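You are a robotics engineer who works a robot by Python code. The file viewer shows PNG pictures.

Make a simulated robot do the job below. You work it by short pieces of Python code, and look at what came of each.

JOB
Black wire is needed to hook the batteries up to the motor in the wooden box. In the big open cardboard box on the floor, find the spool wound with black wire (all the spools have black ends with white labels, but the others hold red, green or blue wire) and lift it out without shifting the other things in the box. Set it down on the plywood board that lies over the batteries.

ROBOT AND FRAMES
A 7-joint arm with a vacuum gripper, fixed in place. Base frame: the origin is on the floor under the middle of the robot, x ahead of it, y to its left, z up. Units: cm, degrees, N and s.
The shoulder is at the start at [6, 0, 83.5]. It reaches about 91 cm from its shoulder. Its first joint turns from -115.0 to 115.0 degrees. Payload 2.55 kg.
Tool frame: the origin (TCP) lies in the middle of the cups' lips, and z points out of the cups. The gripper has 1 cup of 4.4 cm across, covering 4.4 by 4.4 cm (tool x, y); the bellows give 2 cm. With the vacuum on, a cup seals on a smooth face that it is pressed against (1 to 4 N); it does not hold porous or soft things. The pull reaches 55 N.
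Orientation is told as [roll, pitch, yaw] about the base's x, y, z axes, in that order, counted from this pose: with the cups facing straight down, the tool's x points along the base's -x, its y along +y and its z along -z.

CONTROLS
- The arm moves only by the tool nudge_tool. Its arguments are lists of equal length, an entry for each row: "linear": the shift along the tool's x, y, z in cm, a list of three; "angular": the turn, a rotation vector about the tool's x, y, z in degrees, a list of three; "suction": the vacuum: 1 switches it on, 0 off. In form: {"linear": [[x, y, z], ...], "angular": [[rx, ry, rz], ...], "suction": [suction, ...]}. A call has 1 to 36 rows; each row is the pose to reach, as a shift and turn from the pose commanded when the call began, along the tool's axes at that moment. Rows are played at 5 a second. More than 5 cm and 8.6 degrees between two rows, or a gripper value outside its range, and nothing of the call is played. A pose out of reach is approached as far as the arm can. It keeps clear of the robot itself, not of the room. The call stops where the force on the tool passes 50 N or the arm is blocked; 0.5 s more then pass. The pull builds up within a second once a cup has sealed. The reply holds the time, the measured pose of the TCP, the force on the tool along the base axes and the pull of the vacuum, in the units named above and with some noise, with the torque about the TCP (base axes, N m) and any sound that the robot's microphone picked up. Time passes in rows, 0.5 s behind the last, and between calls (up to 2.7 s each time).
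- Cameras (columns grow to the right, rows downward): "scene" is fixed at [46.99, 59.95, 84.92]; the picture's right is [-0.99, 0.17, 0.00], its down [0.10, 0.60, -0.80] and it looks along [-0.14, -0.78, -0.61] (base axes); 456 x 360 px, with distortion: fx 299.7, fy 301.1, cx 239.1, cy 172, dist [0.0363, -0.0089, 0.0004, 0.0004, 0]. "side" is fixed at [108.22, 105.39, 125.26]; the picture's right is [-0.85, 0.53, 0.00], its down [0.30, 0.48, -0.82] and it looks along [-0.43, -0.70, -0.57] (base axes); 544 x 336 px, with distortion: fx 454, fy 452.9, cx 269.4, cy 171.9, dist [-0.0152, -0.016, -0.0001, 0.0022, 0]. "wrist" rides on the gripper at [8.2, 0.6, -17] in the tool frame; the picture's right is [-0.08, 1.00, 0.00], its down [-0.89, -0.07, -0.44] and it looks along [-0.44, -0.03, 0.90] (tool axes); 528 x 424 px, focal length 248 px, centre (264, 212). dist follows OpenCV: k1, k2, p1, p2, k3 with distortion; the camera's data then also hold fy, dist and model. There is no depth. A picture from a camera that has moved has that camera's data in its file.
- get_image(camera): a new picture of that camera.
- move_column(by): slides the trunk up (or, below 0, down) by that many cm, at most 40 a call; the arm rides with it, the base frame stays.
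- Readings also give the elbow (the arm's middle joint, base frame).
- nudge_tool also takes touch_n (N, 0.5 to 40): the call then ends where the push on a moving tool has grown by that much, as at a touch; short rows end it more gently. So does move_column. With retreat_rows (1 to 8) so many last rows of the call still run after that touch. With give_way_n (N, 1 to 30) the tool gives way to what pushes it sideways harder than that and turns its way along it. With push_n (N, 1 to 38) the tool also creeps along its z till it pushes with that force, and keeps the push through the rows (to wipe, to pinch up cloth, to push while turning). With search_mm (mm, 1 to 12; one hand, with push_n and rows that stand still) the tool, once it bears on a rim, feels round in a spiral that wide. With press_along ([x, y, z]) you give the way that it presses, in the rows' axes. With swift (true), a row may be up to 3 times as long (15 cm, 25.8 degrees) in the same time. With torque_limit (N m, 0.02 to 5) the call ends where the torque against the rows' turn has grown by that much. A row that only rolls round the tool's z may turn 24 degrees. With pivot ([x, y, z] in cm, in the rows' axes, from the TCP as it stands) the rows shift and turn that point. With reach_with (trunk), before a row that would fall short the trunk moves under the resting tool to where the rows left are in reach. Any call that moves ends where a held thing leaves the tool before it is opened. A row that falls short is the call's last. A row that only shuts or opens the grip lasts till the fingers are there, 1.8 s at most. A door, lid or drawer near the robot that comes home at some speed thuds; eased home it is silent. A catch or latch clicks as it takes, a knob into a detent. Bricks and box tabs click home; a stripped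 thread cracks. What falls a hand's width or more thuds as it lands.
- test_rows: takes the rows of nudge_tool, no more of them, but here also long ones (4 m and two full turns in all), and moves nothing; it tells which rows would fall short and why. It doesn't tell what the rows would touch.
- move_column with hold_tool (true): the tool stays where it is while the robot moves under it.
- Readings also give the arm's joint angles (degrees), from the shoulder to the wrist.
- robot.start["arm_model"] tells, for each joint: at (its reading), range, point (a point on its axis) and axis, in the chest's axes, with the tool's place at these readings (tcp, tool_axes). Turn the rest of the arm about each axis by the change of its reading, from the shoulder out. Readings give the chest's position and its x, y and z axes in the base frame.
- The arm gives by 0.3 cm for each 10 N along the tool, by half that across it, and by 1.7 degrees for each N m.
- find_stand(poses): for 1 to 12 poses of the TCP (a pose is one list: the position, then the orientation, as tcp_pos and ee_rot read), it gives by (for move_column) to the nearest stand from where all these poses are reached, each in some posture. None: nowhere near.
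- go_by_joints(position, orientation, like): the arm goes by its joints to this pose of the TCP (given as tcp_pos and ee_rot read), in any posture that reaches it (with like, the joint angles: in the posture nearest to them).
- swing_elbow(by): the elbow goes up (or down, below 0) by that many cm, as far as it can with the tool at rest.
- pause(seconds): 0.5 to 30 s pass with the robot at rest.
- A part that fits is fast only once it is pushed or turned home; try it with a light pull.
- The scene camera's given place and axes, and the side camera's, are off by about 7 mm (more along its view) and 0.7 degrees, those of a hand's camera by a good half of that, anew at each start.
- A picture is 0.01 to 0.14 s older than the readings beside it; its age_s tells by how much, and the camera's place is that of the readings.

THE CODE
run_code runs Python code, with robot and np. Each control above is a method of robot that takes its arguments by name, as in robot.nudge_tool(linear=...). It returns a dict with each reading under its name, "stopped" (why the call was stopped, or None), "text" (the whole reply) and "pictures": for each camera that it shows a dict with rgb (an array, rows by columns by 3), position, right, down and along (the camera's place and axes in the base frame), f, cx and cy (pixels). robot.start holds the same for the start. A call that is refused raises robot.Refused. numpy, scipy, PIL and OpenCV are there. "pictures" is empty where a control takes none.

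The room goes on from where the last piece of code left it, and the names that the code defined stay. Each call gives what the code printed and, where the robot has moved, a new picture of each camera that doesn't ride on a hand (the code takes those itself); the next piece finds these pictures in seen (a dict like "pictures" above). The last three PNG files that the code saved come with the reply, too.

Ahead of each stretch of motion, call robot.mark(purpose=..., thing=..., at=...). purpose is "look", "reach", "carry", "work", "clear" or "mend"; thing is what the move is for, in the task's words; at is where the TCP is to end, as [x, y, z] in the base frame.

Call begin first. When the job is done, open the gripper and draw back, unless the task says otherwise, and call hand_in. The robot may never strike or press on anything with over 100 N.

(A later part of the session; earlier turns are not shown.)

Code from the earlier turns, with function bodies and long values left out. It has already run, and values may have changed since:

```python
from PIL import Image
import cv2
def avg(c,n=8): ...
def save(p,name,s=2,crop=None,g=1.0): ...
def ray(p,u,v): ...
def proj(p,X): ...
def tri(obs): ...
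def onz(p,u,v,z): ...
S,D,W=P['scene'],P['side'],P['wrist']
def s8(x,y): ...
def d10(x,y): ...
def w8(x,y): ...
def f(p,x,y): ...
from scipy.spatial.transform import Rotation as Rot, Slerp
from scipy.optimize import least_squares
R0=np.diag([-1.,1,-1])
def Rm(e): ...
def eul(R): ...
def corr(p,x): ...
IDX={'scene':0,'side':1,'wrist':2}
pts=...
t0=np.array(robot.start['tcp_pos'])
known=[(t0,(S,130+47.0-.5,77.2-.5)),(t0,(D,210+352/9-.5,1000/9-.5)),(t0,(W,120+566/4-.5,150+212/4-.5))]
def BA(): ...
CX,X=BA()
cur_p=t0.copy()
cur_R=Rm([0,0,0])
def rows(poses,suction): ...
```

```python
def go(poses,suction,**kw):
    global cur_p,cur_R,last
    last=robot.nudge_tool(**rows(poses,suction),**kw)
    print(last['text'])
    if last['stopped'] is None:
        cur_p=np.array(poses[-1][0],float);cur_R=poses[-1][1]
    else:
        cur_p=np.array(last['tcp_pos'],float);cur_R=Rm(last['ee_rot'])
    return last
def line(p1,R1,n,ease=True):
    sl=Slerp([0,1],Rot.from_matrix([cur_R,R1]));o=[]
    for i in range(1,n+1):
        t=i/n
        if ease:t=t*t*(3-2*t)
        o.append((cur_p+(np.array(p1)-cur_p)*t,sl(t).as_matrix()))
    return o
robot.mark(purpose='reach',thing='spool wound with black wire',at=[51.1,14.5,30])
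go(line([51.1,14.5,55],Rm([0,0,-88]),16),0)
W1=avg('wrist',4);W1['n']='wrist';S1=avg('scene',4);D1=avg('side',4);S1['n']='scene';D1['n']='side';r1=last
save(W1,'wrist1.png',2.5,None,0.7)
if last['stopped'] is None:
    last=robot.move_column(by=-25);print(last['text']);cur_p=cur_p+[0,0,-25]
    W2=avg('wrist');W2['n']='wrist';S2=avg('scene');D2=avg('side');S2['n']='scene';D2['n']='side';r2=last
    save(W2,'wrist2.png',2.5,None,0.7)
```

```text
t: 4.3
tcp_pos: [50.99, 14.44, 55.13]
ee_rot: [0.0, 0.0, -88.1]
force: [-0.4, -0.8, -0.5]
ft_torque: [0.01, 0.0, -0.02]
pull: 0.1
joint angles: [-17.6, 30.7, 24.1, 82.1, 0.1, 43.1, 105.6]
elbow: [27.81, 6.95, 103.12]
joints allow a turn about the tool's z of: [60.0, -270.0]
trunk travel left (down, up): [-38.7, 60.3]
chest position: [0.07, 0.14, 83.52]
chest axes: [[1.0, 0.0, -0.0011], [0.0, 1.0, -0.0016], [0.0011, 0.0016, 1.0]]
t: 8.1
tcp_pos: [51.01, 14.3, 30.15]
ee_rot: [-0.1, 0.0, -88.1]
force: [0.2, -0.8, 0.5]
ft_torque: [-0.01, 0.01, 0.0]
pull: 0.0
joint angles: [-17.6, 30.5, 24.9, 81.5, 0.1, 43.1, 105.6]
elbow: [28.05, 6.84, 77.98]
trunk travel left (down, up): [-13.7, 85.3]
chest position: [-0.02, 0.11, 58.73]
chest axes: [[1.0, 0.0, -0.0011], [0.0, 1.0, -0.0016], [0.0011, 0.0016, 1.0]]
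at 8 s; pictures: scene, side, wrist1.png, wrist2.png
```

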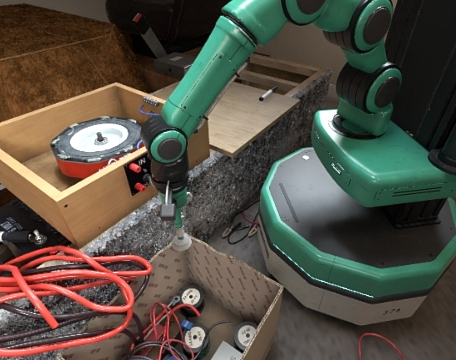

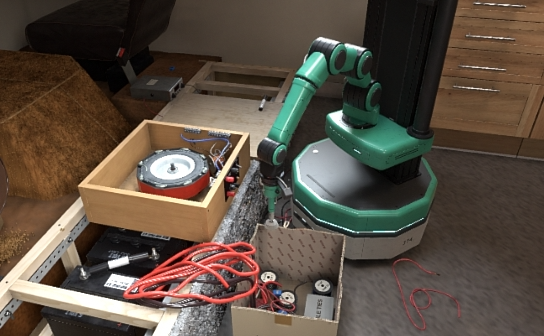

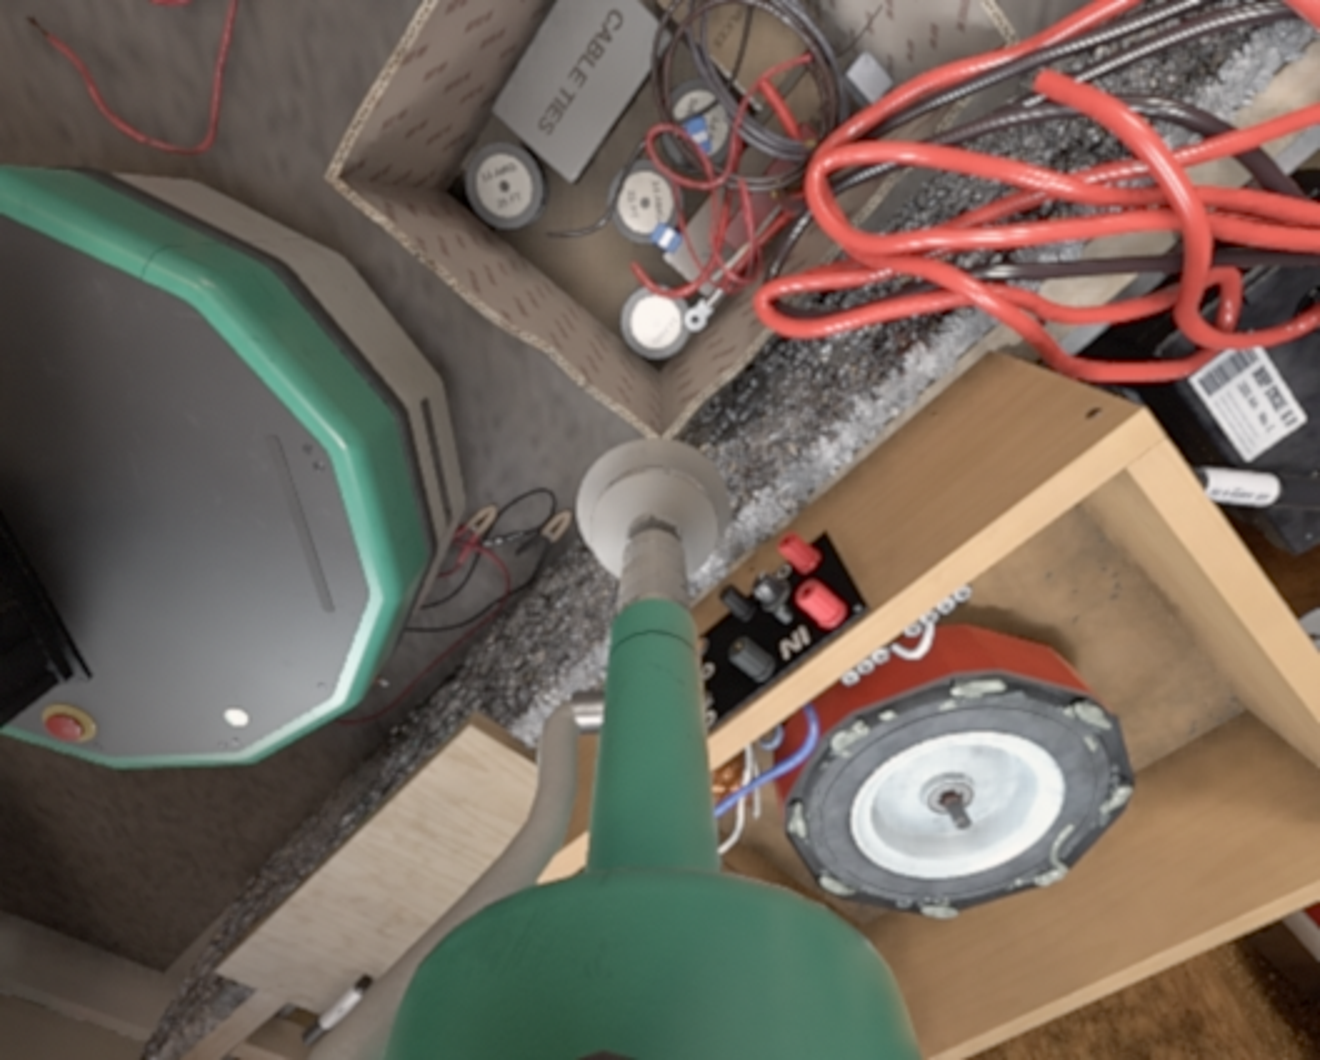

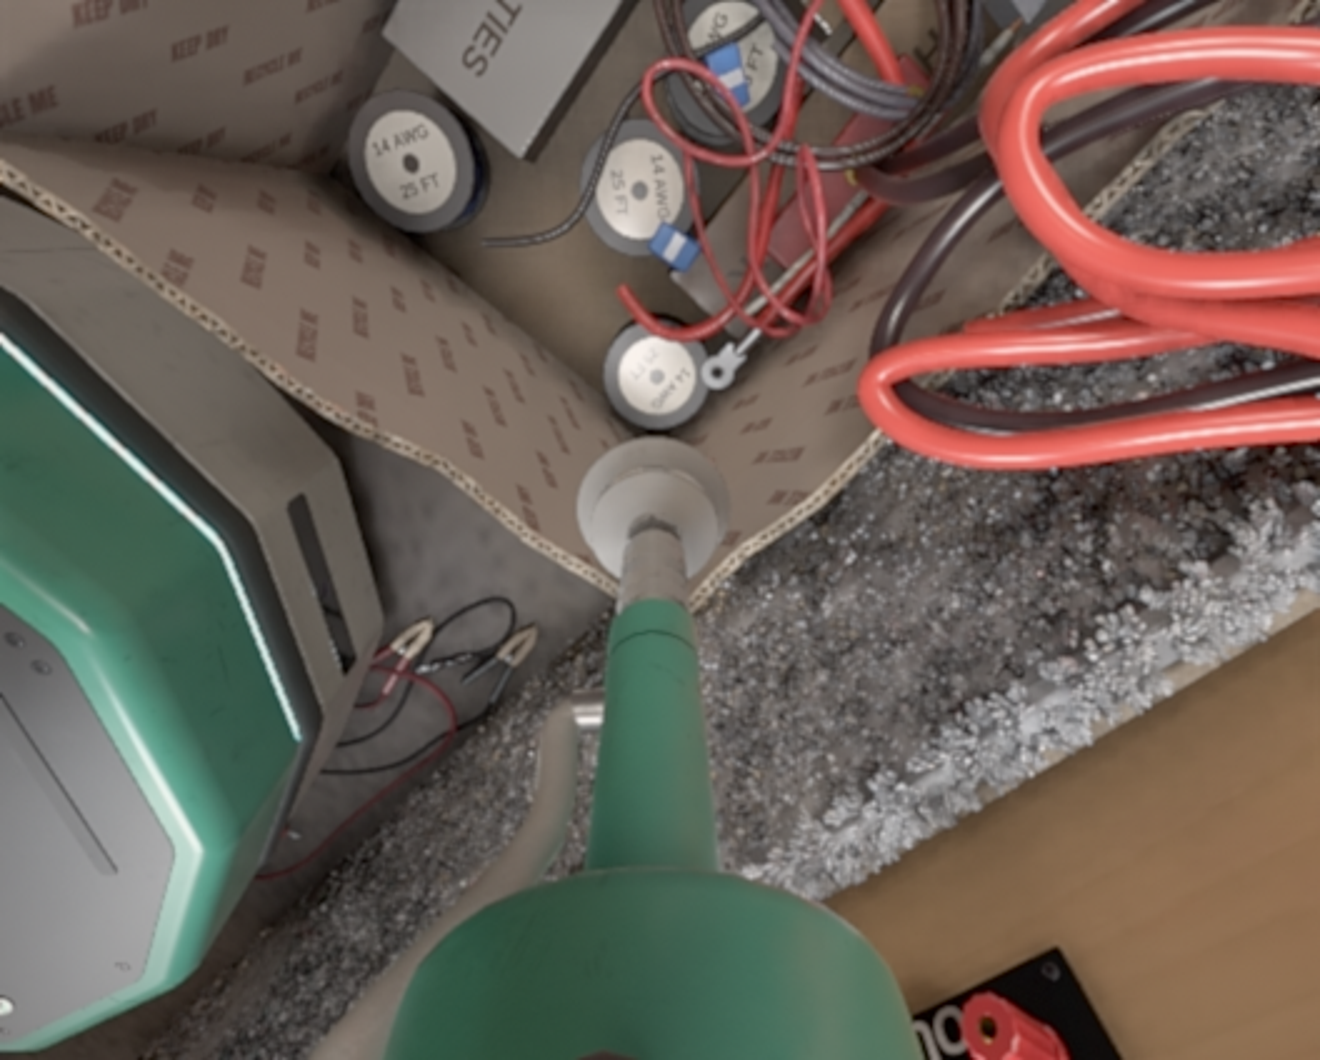

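```python
save(W2,'wrist2.png',10,(220,80,340,190),0.6)
save(W1,'wrist1.png',8,(170,40,330,180),0.6)
save(S2,'scene.png',7,(110,160,290,360),0.6)
```

```text
at 8 s; pictures: wrist2.png, wrist1.png, scene.png
```

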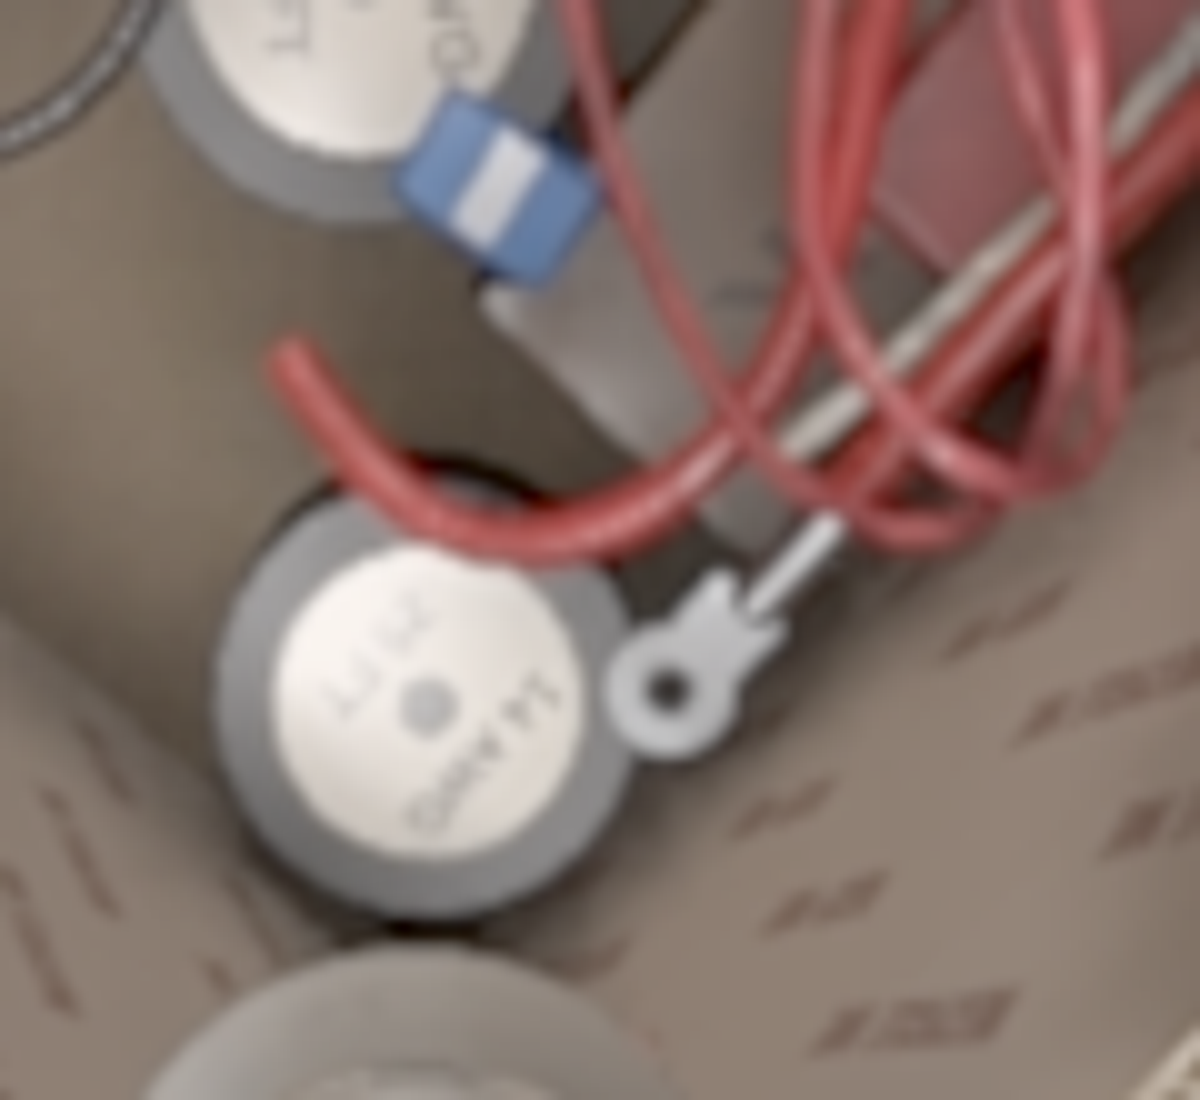

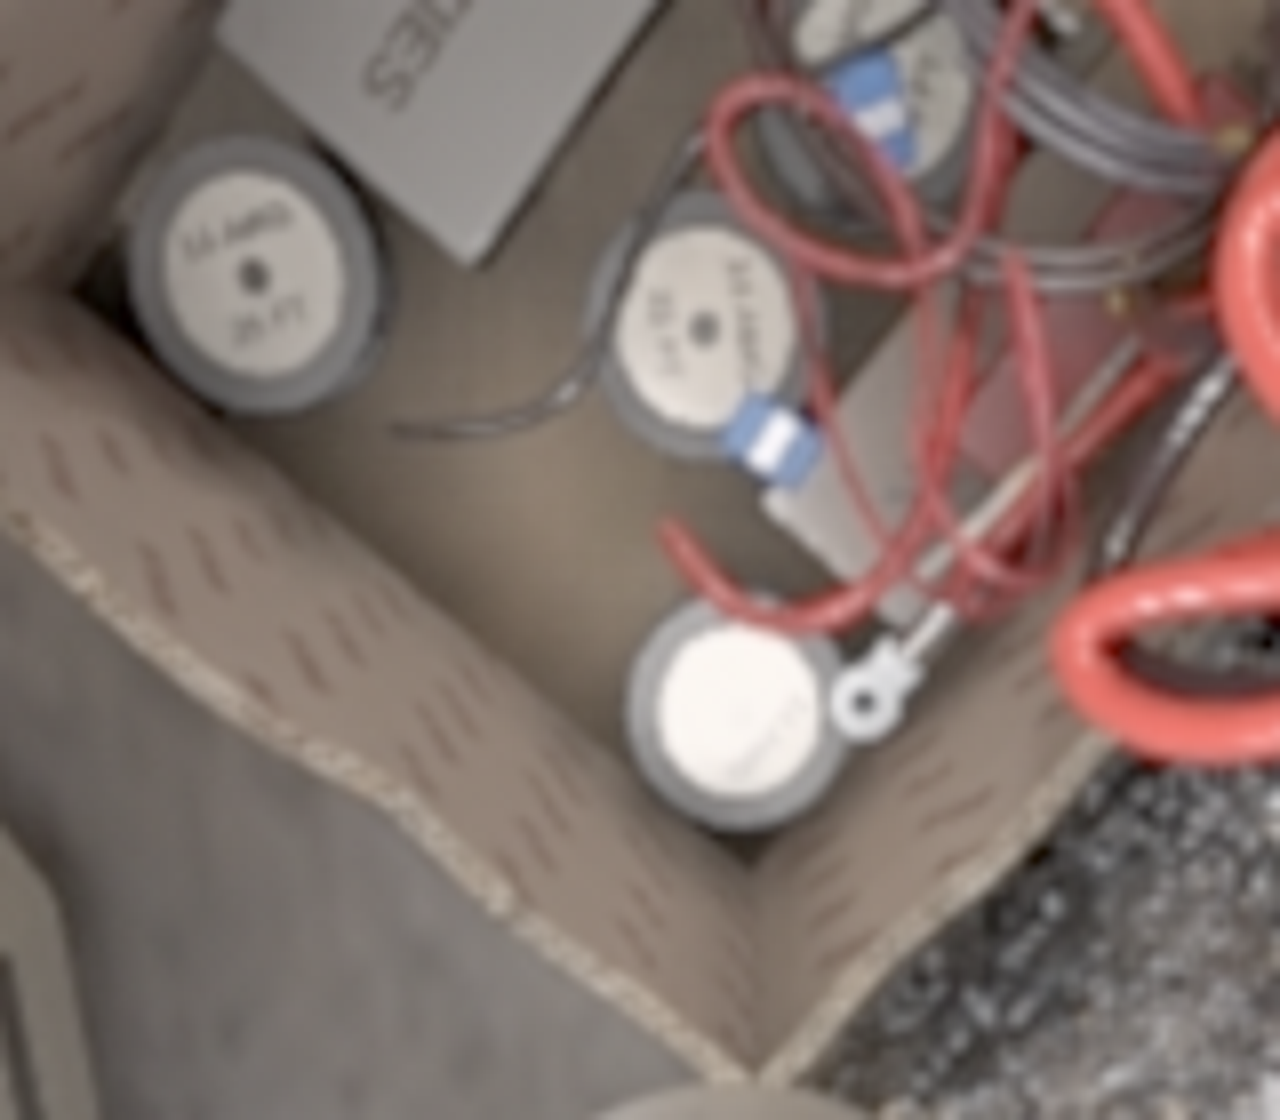

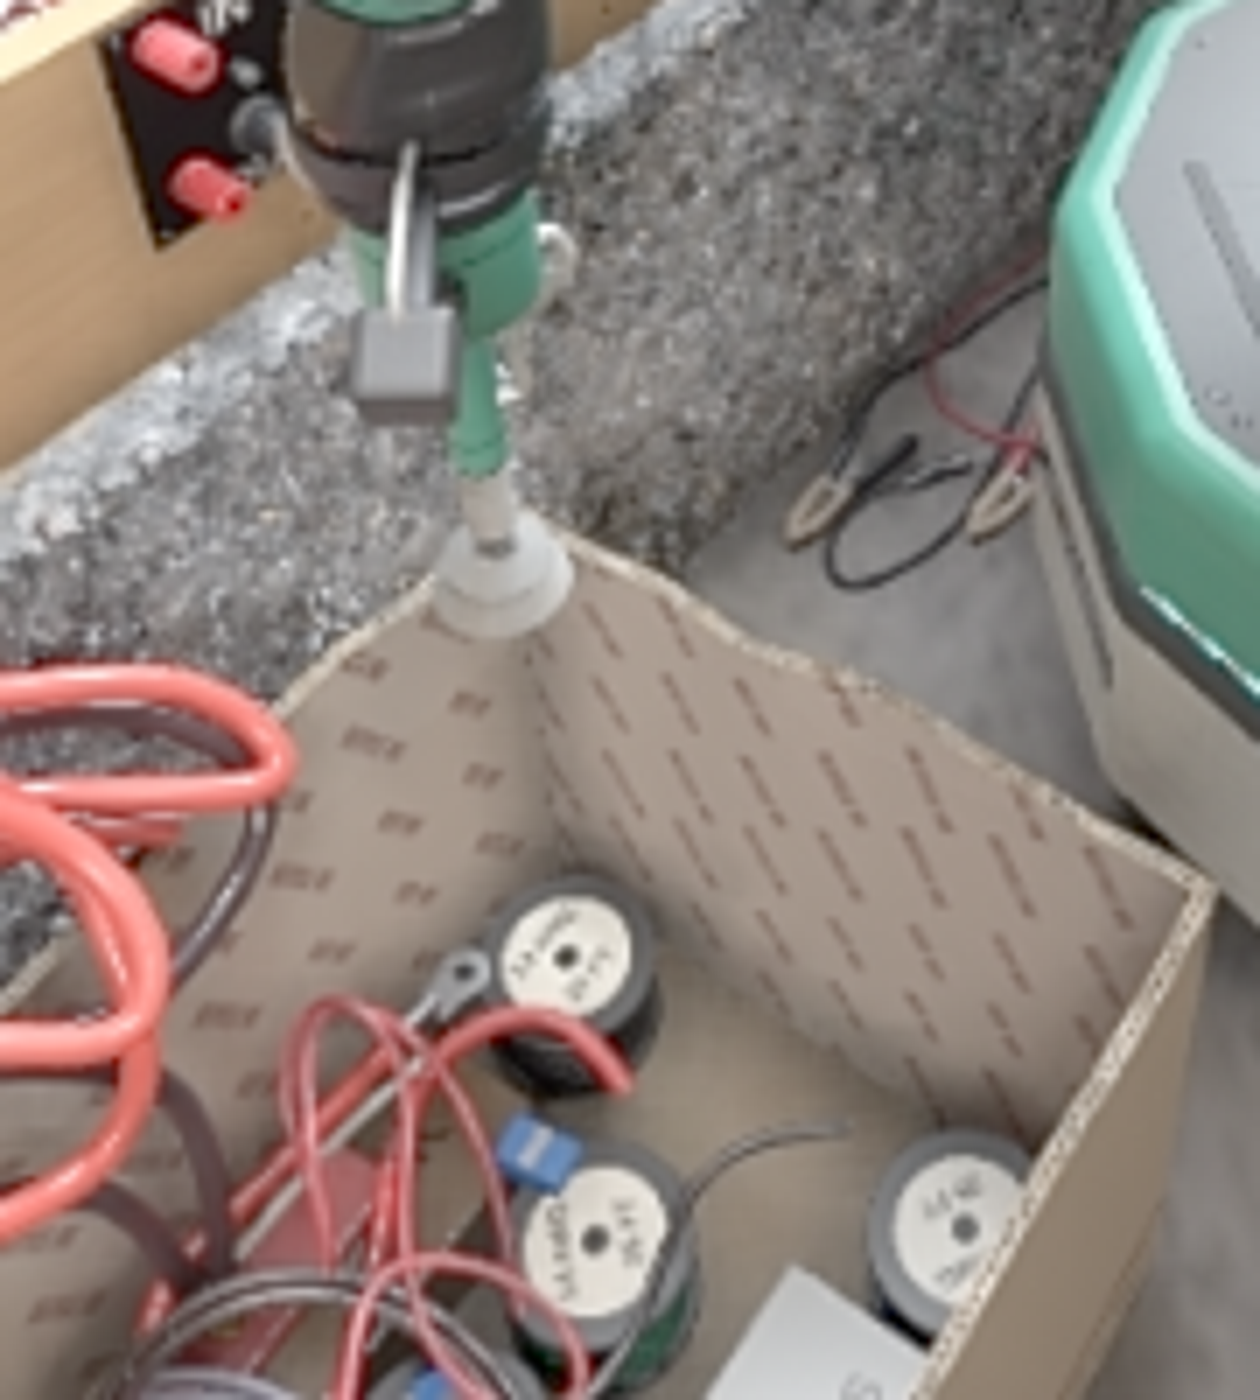

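```python
def a2(x,y):return (W2,220+x/10-.5,80+y/10-.5)
def a1(x,y):return (W1,170+x/8-.5,40+y/8-.5)
pts['A']+= [a2(429,706),a1(738,708)]
pts['B']+= [f(W2,640,190),a1(705,329)]
pts['C']+= [f(W2,411,163),a1(255,275)]
pts['lug']+= [a2(670,691),a1(864,702)]
pts['redtip']+= [a2(283,345),a1(668,523)]
pts['c2']+= [f(W1,331,179)]
pts['wb3']+= [f(W1,1145,407)]
pts['bd1']+= [f(W1,470,722)]
pts['bd2']+= [f(W1,215,970)]
pts['pen1']+= [f(W1,366,981)]
pts['blue']=[s8(455,510),d10(375,418),w8(392,710),a2(499,187),a1(773,441)]
pts['ct']=[s8(748,646),d10(675,438),w8(551,425),a1(469,264),f(W2,524,157)]
pts['loop']=[f(S,372,670),f(W1,762,303),f(W2,876,388)]
pts.pop('post1')
known+=[(np.array(r2['tcp_pos']),(S2,110+501/7-.5,160+582/7-.5))]
CX,X=BA()
def C(p):return corr(p,CX[IDX[p['n']]])
def ortho(p,z,x0,x1,y0,y1,s=50):
    xs=np.arange(x0,x1,1/s);ys=np.arange(y1,y0,-1/s)
    G=np.stack(np.meshgrid(xs,ys),-1);G=np.concatenate([G,np.full(G.shape[:2]+(1,),z)],-1)
    uv=proj(C(p),G.reshape(-1,3)).reshape(G.shape[0],G.shape[1],2).astype(np.float32)
    im=cv2.remap(np.asarray(p['rgb'],np.float32),uv[...,0],uv[...,1],cv2.INTER_CUBIC)
    im=(255*(np.clip(im,0,255)/255)**.6).astype(np.uint8).copy()
    st=1 if s>=40 else (2 if s>=20 else 5)
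    for x in range(int(x0),int(x1),st):
        cv2.putText(im,str(x),(int((x-x0)*s),12),0,.4,(255,255,0))
        for y in range(int(y0),int(y1),st): cv2.circle(im,(int((x-x0)*s),int((y1-y)*s)),1,(255,255,0),-1)
    for y in range(int(y0),int(y1),st): cv2.putText(im,str(y),(0,int((y1-y)*s)),0,.4,(255,255,0))
    return im
Image.fromarray(ortho(W2,X['A'][2],42,60,4,22)).save('o1.png')
Image.fromarray(ortho(W2,X['c1'][2],42,60,4,22)).save('o2.png')
Image.fromarray(ortho(W1,0.5,42,60,4,22)).save('o3.png')
# red lead: lowest arc point seen from several views at trial heights
for z in (4,5,6,7,8,9):
    print(z,[onz(C(q[0]),q[1],q[2],z)[:2] for q in (a2(530,540),a1(795,617),s8(440,365),d10(320,325),w8(245,720))])
```

```text
cam [[ 0.56  0.47  0.16 -0.27  0.61 -0.22]
 [-0.26 -0.01  0.73 -0.1   0.27 -0.05]
 [ 0.04  0.38  0.54 -0.28  0.61 -0.05]] rms 0.5223339153996257
A [51.02 12.65  5.26]
B [50.5  23.56  5.06]
C [37.36 25.48  5.08]
lug [55.02 12.78  5.55]
redtip [49.03 18.25  4.82]
c1 [51.32  6.56 25.28]
c2 [29.99 25.46 24.68]
c3 [52.69 50.49 24.59]
c4 [74.09 30.8  23.98]
bd1 [ 34.91 -13.23  34.31]
bd2 [  2.66 -45.31  34.74]
wb1 [ 41.38 -15.29  46.15]
wb2 [ 69.17 -43.93  46.14]
wb3 [71.84 14.07 46.1 ]
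pen1 [ 18.24 -46.89  35.45]
loop [58.66 16.55 25.89]
blue [52.37 20.47  6.2 ]
ct [43.71 25.52  4.74]
4 [array([52.88, 15.  ]), array([52.84, 15.3 ]), array([52.82, 14.31]), array([50.66, 14.49]), array([52.59, 15.91])]
5 [array([52.84, 15.16]), array([52.82, 15.4 ]), array([52.74, 14.88]), array([51.14, 15.23]), array([52.42, 15.66])]
6 [array([52.81, 15.32]), array([52.8, 15.5]), array([52.66, 15.45]), array([51.61, 15.98]), array([52.26, 15.41])]
7 [array([52.78, 15.49]), array([52.78, 15.6 ]), array([52.58, 16.02]), array([52.09, 16.73]), array([52.1 , 15.15])]
8 [array([52.74, 15.65]), array([52.76, 15.7 ]), array([52.5 , 16.59]), array([52.57, 17.47]), array([51.93, 14.9 ])]
9 [array([52.71, 15.81]), array([52.74, 15.8 ]), array([52.42, 17.16]), array([53.04, 18.22]), array([51.77, 14.65])]
at 8 s; pictures: o1.png, o2.png, o3.png
```

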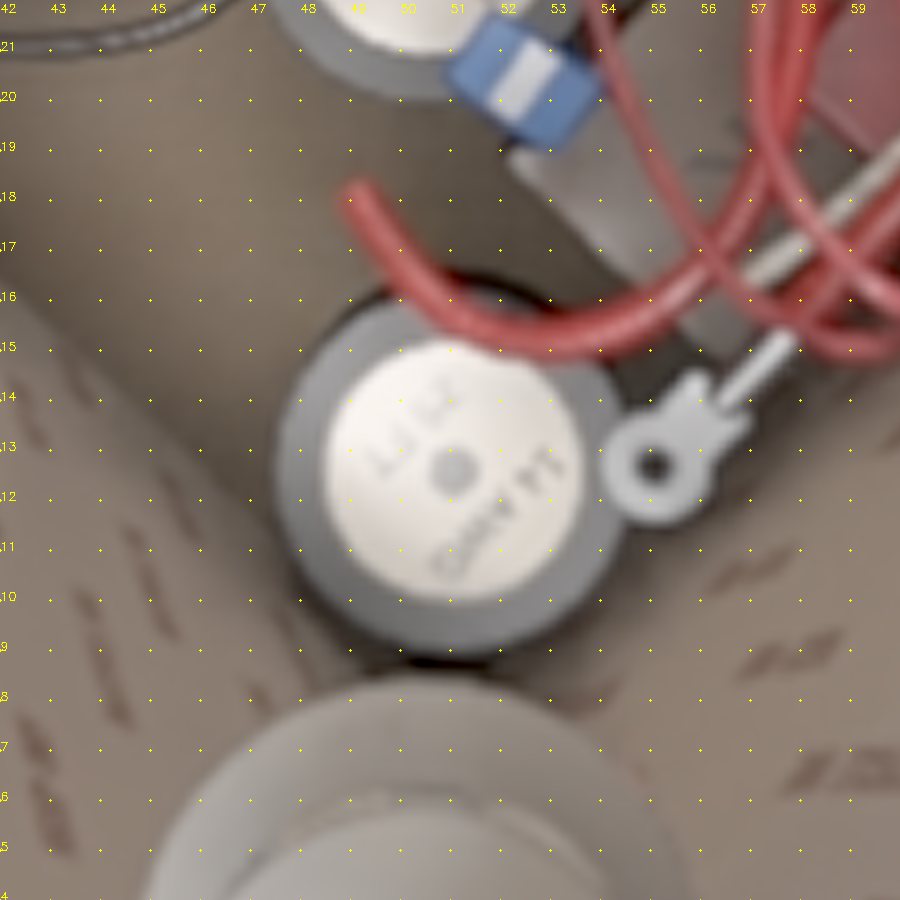

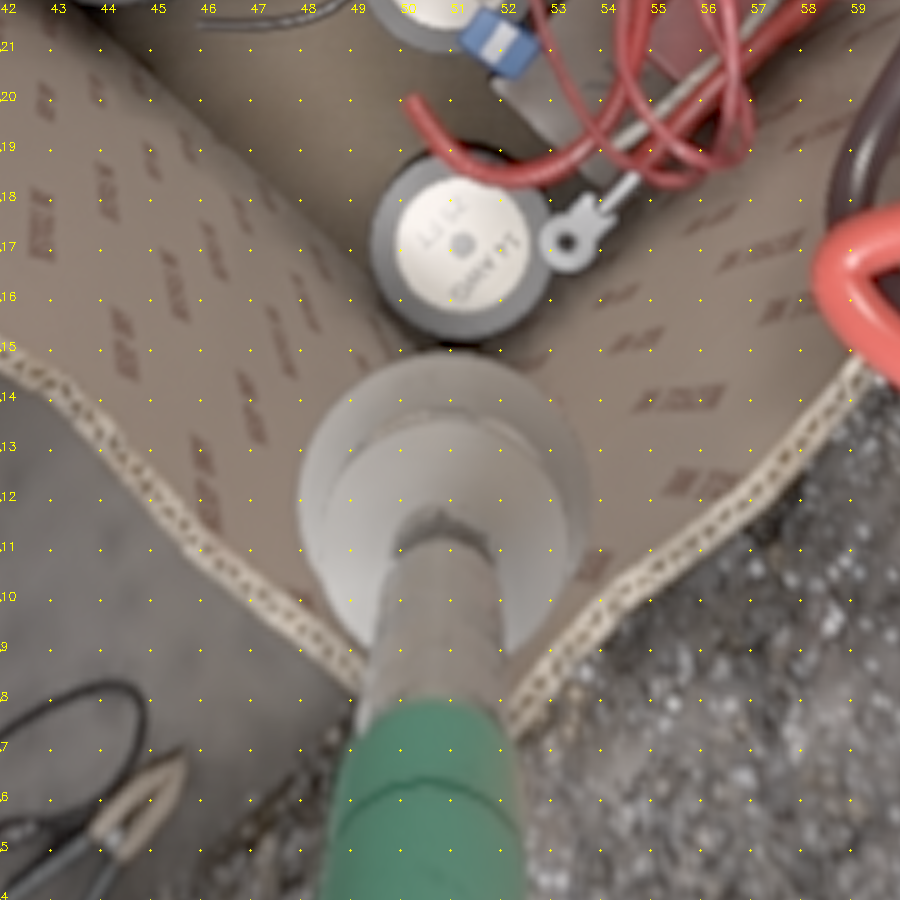

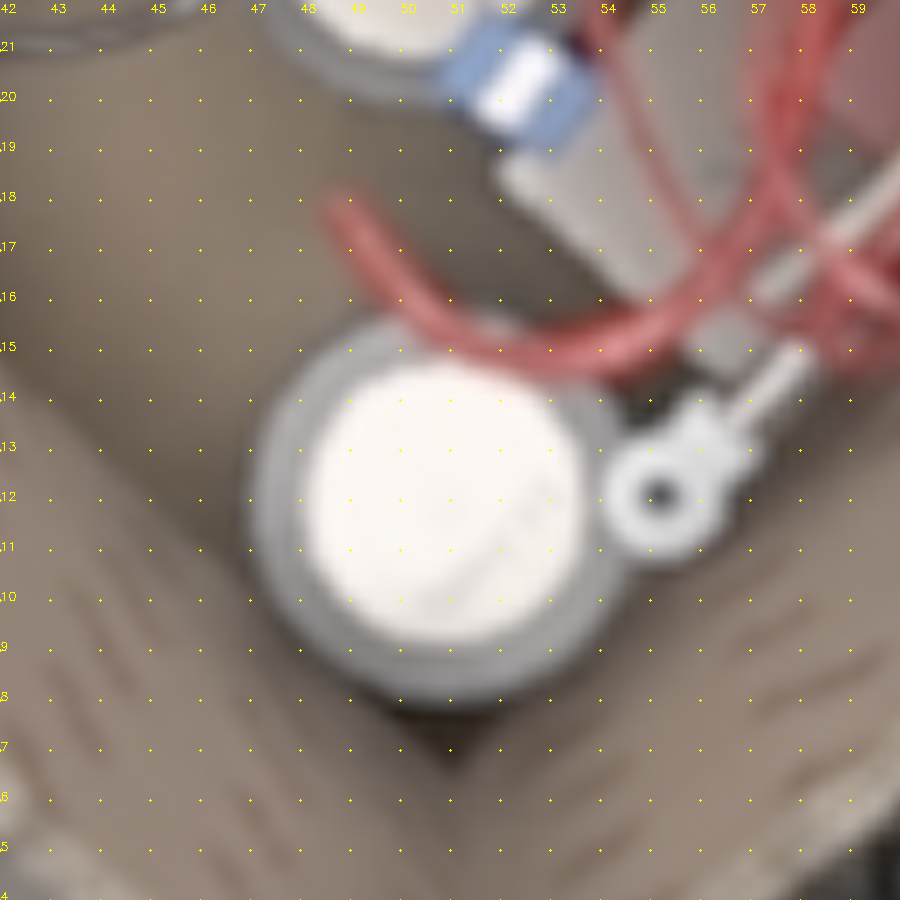

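```python
Rg=Rm([0,-8,-88]);print(Rg[:,2])
print(robot.test_rows(**rows([([51.05,13.8,13.5],Rg),([51.05,12.6,4],Rg)],0))['text'])
robot.mark(purpose='reach',thing='spool wound with black wire',at=[51.05,12.6,5.2])
go(line([51.05,13.9,13.5],Rg,10),0)
W3=avg('wrist');W3['n']='wrist';S3=avg('scene');D3=avg('side');S3['n']='scene';D3['n']='side';r3=last
save(W3,'wrist3.png',2.5,None,0.6)
save(S3,'scene.png',7,(110,190,290,360),0.6)
save(D3,'side.png',7,(220,170,360,320),0.6)
```

```text
[ 0.00485707 -0.13908832 -0.99026807]
every row is in reach
t: 10.4
tcp_pos: [50.86, 13.69, 13.75]
ee_rot: [0.0, -8.0, -88.2]
force: [-0.5, -0.2, -0.1]
ft_torque: [-0.03, -0.02, 0.0]
pull: 0.0
joint angles: [-21.2, 54.6, 28.1, 66.6, -13.4, 33.9, 120.7]
elbow: [33.15, 10.44, 66.11]
joints allow a turn about the tool's z of: [50.0, -290.0]
trunk travel left (down, up): [-13.7, 85.3]
chest position: [0.0, 0.12, 58.73]
chest axes: [[1.0, 0.0, -0.0014], [0.0, 1.0, -0.0019], [0.0014, 0.0019, 1.0]]
at 10 s; pictures: scene, side, wrist3.png, scene.png, side.png
```

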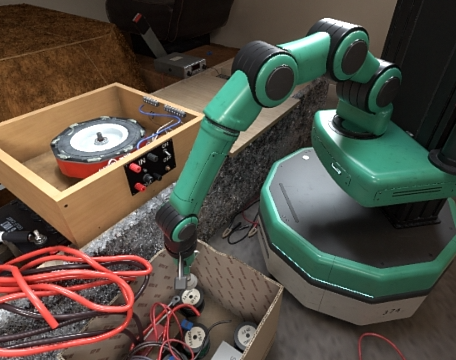

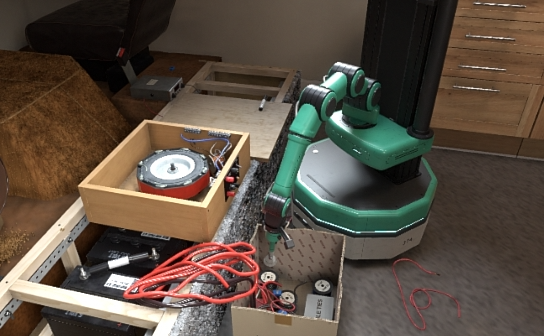

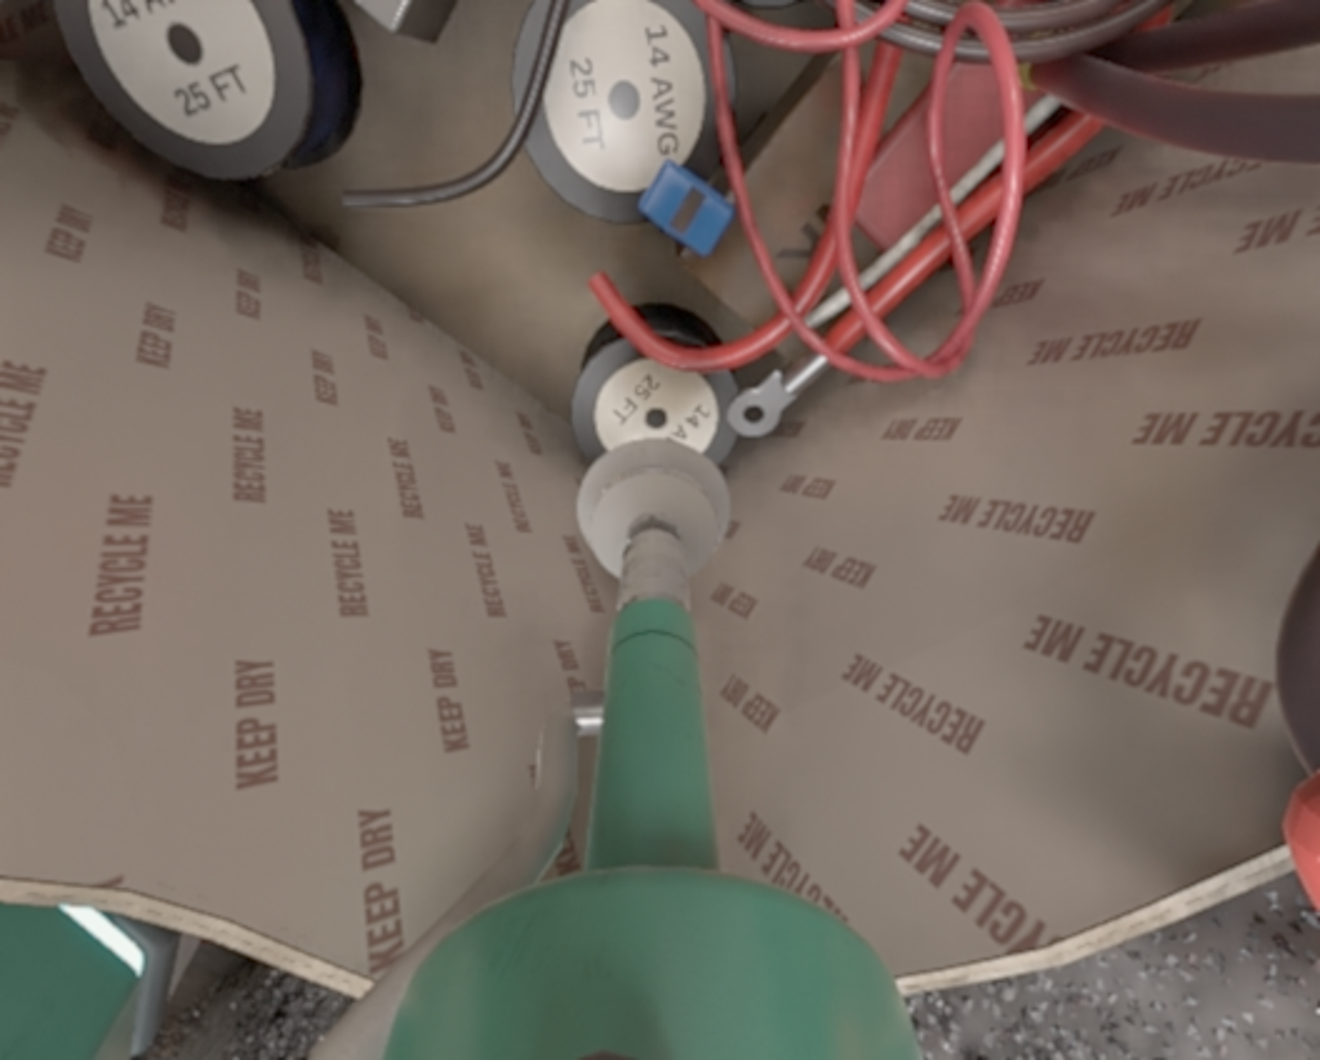

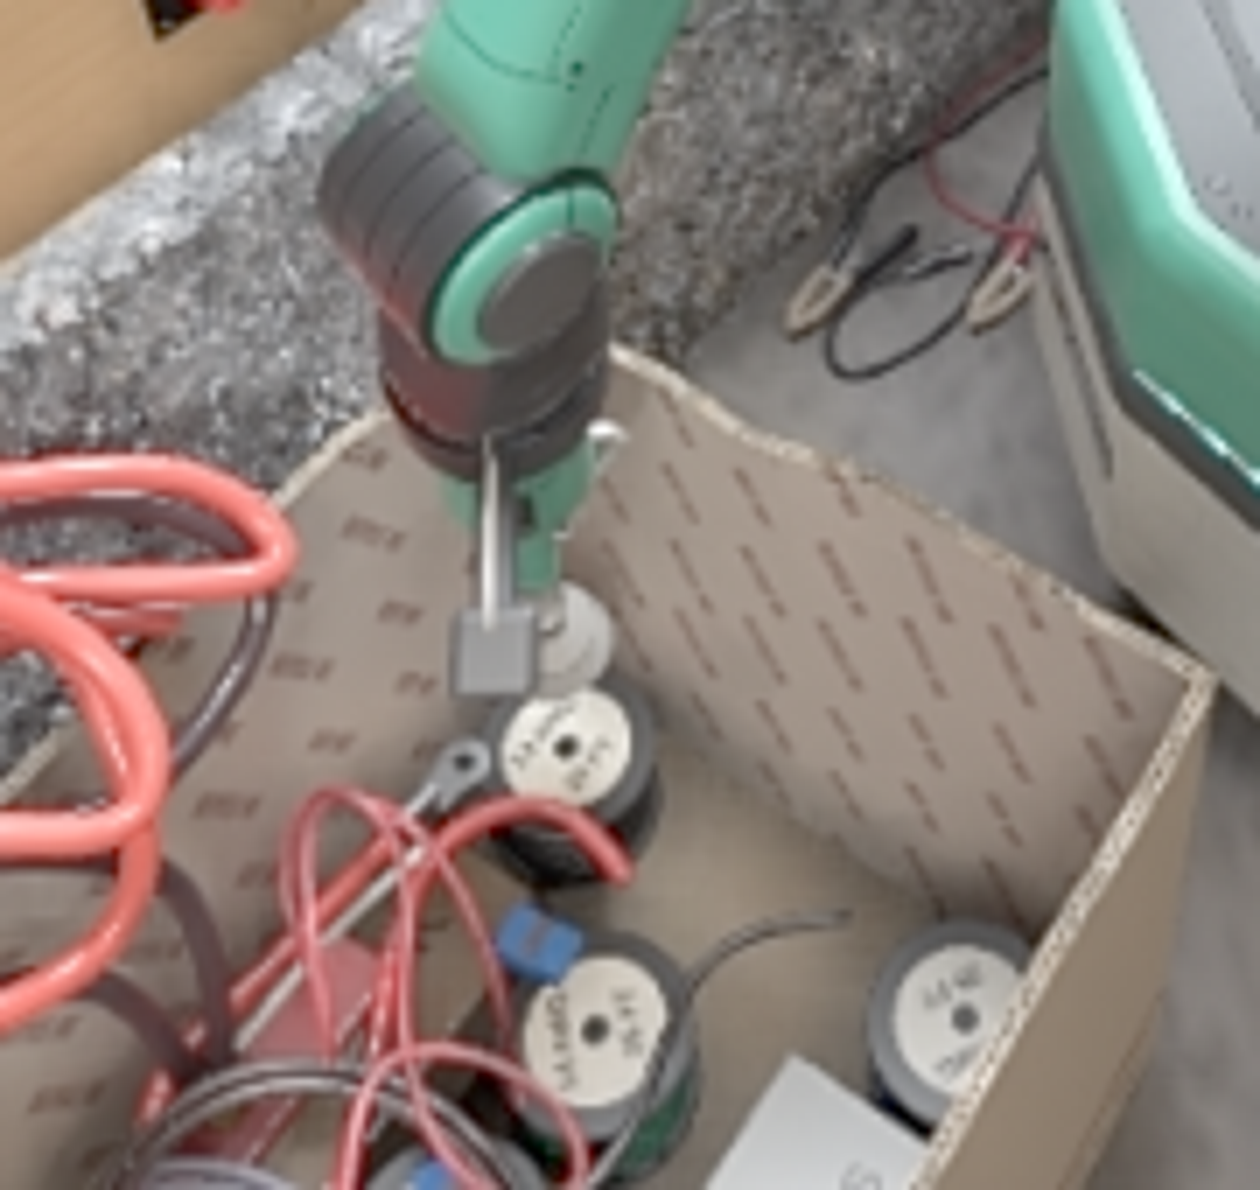

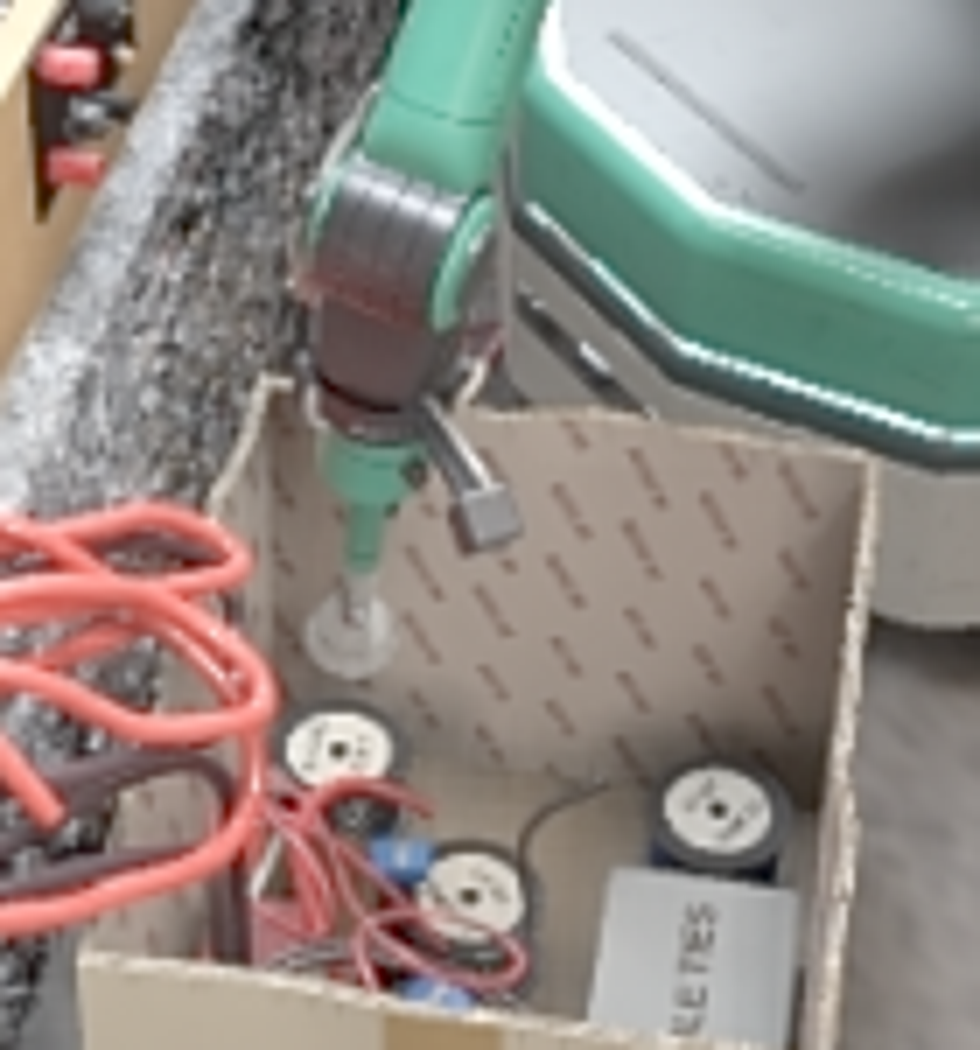

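```python
pts['A']+=[f(W3,656,418)];pts['B']+=[f(W3,624,100)];pts['C']+=[f(W3,185,42)];pts['lug']+=[f(W3,753,414)];pts['redtip']+=[f(W3,596,276)];pts['blue']+=[f(W3,688,210)]
known+=[(np.array(r3['tcp_pos']),(D3,220+350/7-.5,170+643/7-.5))]
CX,X=BA()
print(onz(C(W3),*f(W3,656,418)[1:],X['A'][2]))
print(proj(C(W3),r3['tcp_pos'])*2.5)
save(W3,'wrist3.png',10,(215,100,325,210),0.5)
```

```text
cam [[ 0.58  0.37  0.28 -0.36  0.57 -0.23]
 [-0.28 -0.13  0.94 -0.16  0.28 -0.08]
 [ 0.03  0.44  0.68 -0.18  0.62 -0.04]] rms 0.5250364393204062
A [51.02 12.64  5.21]
B [50.49 23.55  5.05]
C [37.39 25.49  5.16]
lug [55.02 12.77  5.51]
redtip [49.04 18.24  4.78]
c1 [51.32  6.55 25.26]
c2 [30.02 25.43 24.68]
c3 [52.69 50.4  24.58]
c4 [74.06 30.78 24.01]
bd1 [ 34.95 -13.22  34.25]
bd2 [  2.79 -45.19  34.64]
wb1 [ 41.43 -15.28  46.1 ]
wb2 [ 69.17 -43.84  46.06]
wb3 [71.81 14.01 46.05]
pen1 [ 18.34 -46.74  35.37]
loop [58.65 16.48 25.83]
blue [52.4  20.46  6.18]
ct [43.71 25.49  4.71]
[51.02 12.65  5.21]
[[650.69586088 505.60054125]]
at 10 s; pictures: wrist3.png
```

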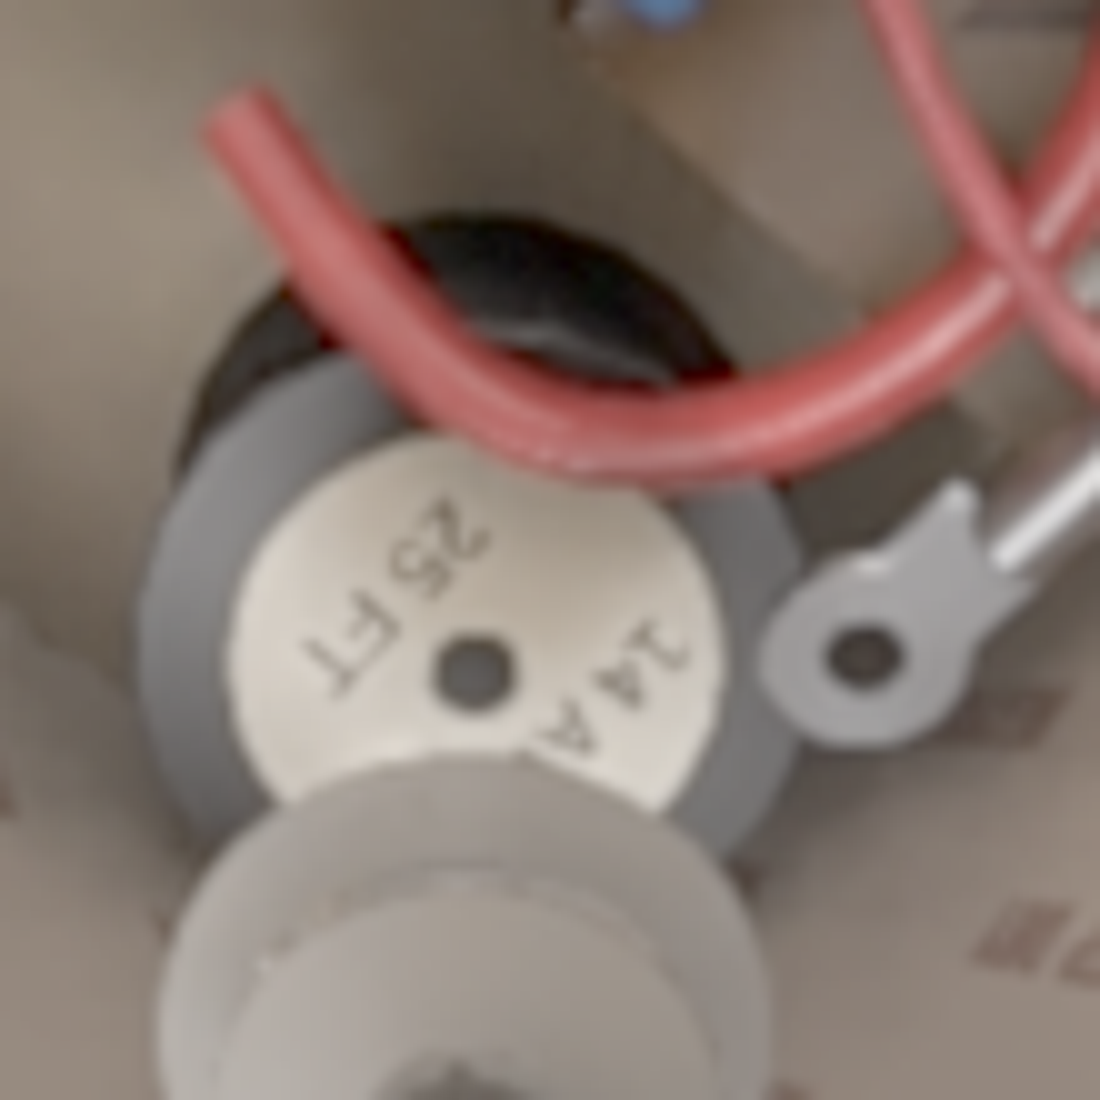

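```python
robot.mark(purpose='reach',thing='spool wound with black wire',at=[51.0,12.65,4.8])
zs=[12.5,11.5,10.5,9.5,8.5,7.5,6.8,6.3,5.9,5.6,5.35,5.1,4.9,4.7,4.5,4.3,4.1,3.9]
ps=[(np.array([51.15,12.85+max(z-5.0,-0.5)*0.13,z]),Rg) for z in zs]
go(ps,[0 if z>6.5 else 1 for z in zs],touch_n=3)
W4=avg('wrist',3);W4['n']='wrist';r4=last
save(W4,'wrist4.png',4,(140,60,400,290),0.6)
```

```text
t: 14.7
tcp_pos: [50.9, 12.67, 5.46]
ee_rot: [-0.1, -8.0, -88.1]
force: [0.2, 0.2, -0.6]
ft_torque: [-0.02, -0.02, -0.03]
pull: 55.0
joint angles: [-20.2, 69.8, 26.7, 55.7, -14.5, 31.3, 120.9]
elbow: [34.19, 10.12, 58.84]
joints allow a turn about the tool's z of: [50.0, -290.0]
trunk travel left (down, up): [-13.9, 85.1]
chest position: [-0.08, 0.01, 58.77]
chest axes: [[1.0, 0.0, 0.002], [0.0, 1.0, -0.001], [-0.002, 0.001, 1.0]]
stopped in row 13: the force on the tool changed by as much as was asked; the commanded pose now lies on the row's line, as far along as the tool got
at 15 s; pictures: scene, side, wrist4.png
```

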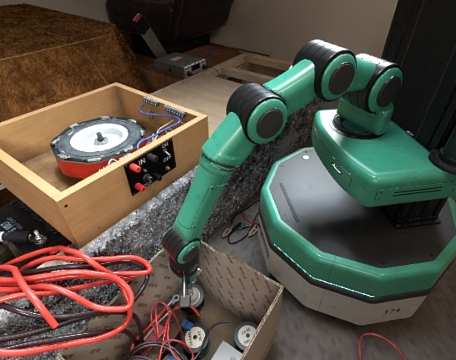

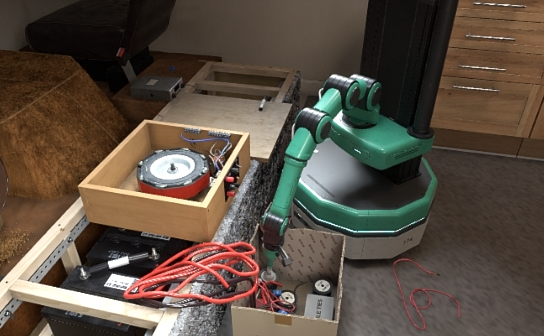

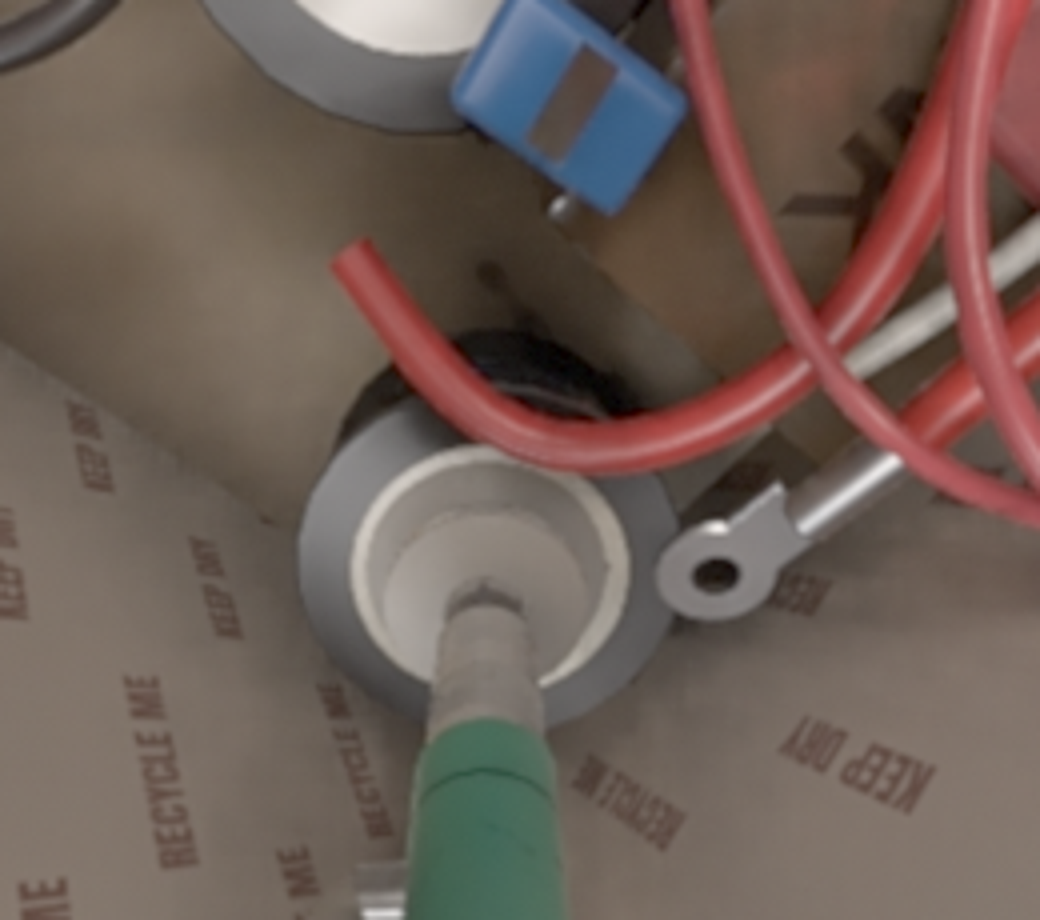

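```python
robot.mark(purpose='carry',thing='spool wound with black wire',at=[50.1,13.05,7.0])
p0=cur_p.copy()
ps=[(p0+d,cur_R) for d in ([-0.25,0.1,0.15],[-0.55,0.25,0.35],[-0.75,0.35,0.7],[-0.8,0.38,1.1],[-0.8,0.4,1.5])]
go(ps,1,touch_n=5)
W5=avg('wrist',3);W5['n']='wrist';r5=last
save(W5,'wrist5.png',4,(140,60,400,290),0.6)
save(avg('scene',3),'scene.png',8,(130,260,290,360),0.6)
```

```text
t: 16.8
tcp_pos: [50.12, 13.16, 6.83]
ee_rot: [-0.1, -8.0, -88.1]
force: [-0.4, 0.5, -1.5]
ft_torque: [0.01, 0.0, 0.01]
pull: 55.4
joint angles: [-21.0, 66.2, 28.0, 58.7, -14.7, 30.8, 122.0]
elbow: [33.94, 10.86, 60.29]
joints allow a turn about the tool's z of: [50.0, -290.0]
trunk travel left (down, up): [-13.9, 85.1]
chest position: [-0.08, 0.01, 58.77]
chest axes: [[1.0, 0.0, 0.002], [0.0, 1.0, -0.001], [-0.002, 0.001, 1.0]]
at 17 s; pictures: scene, side, wrist5.png, scene.png
```

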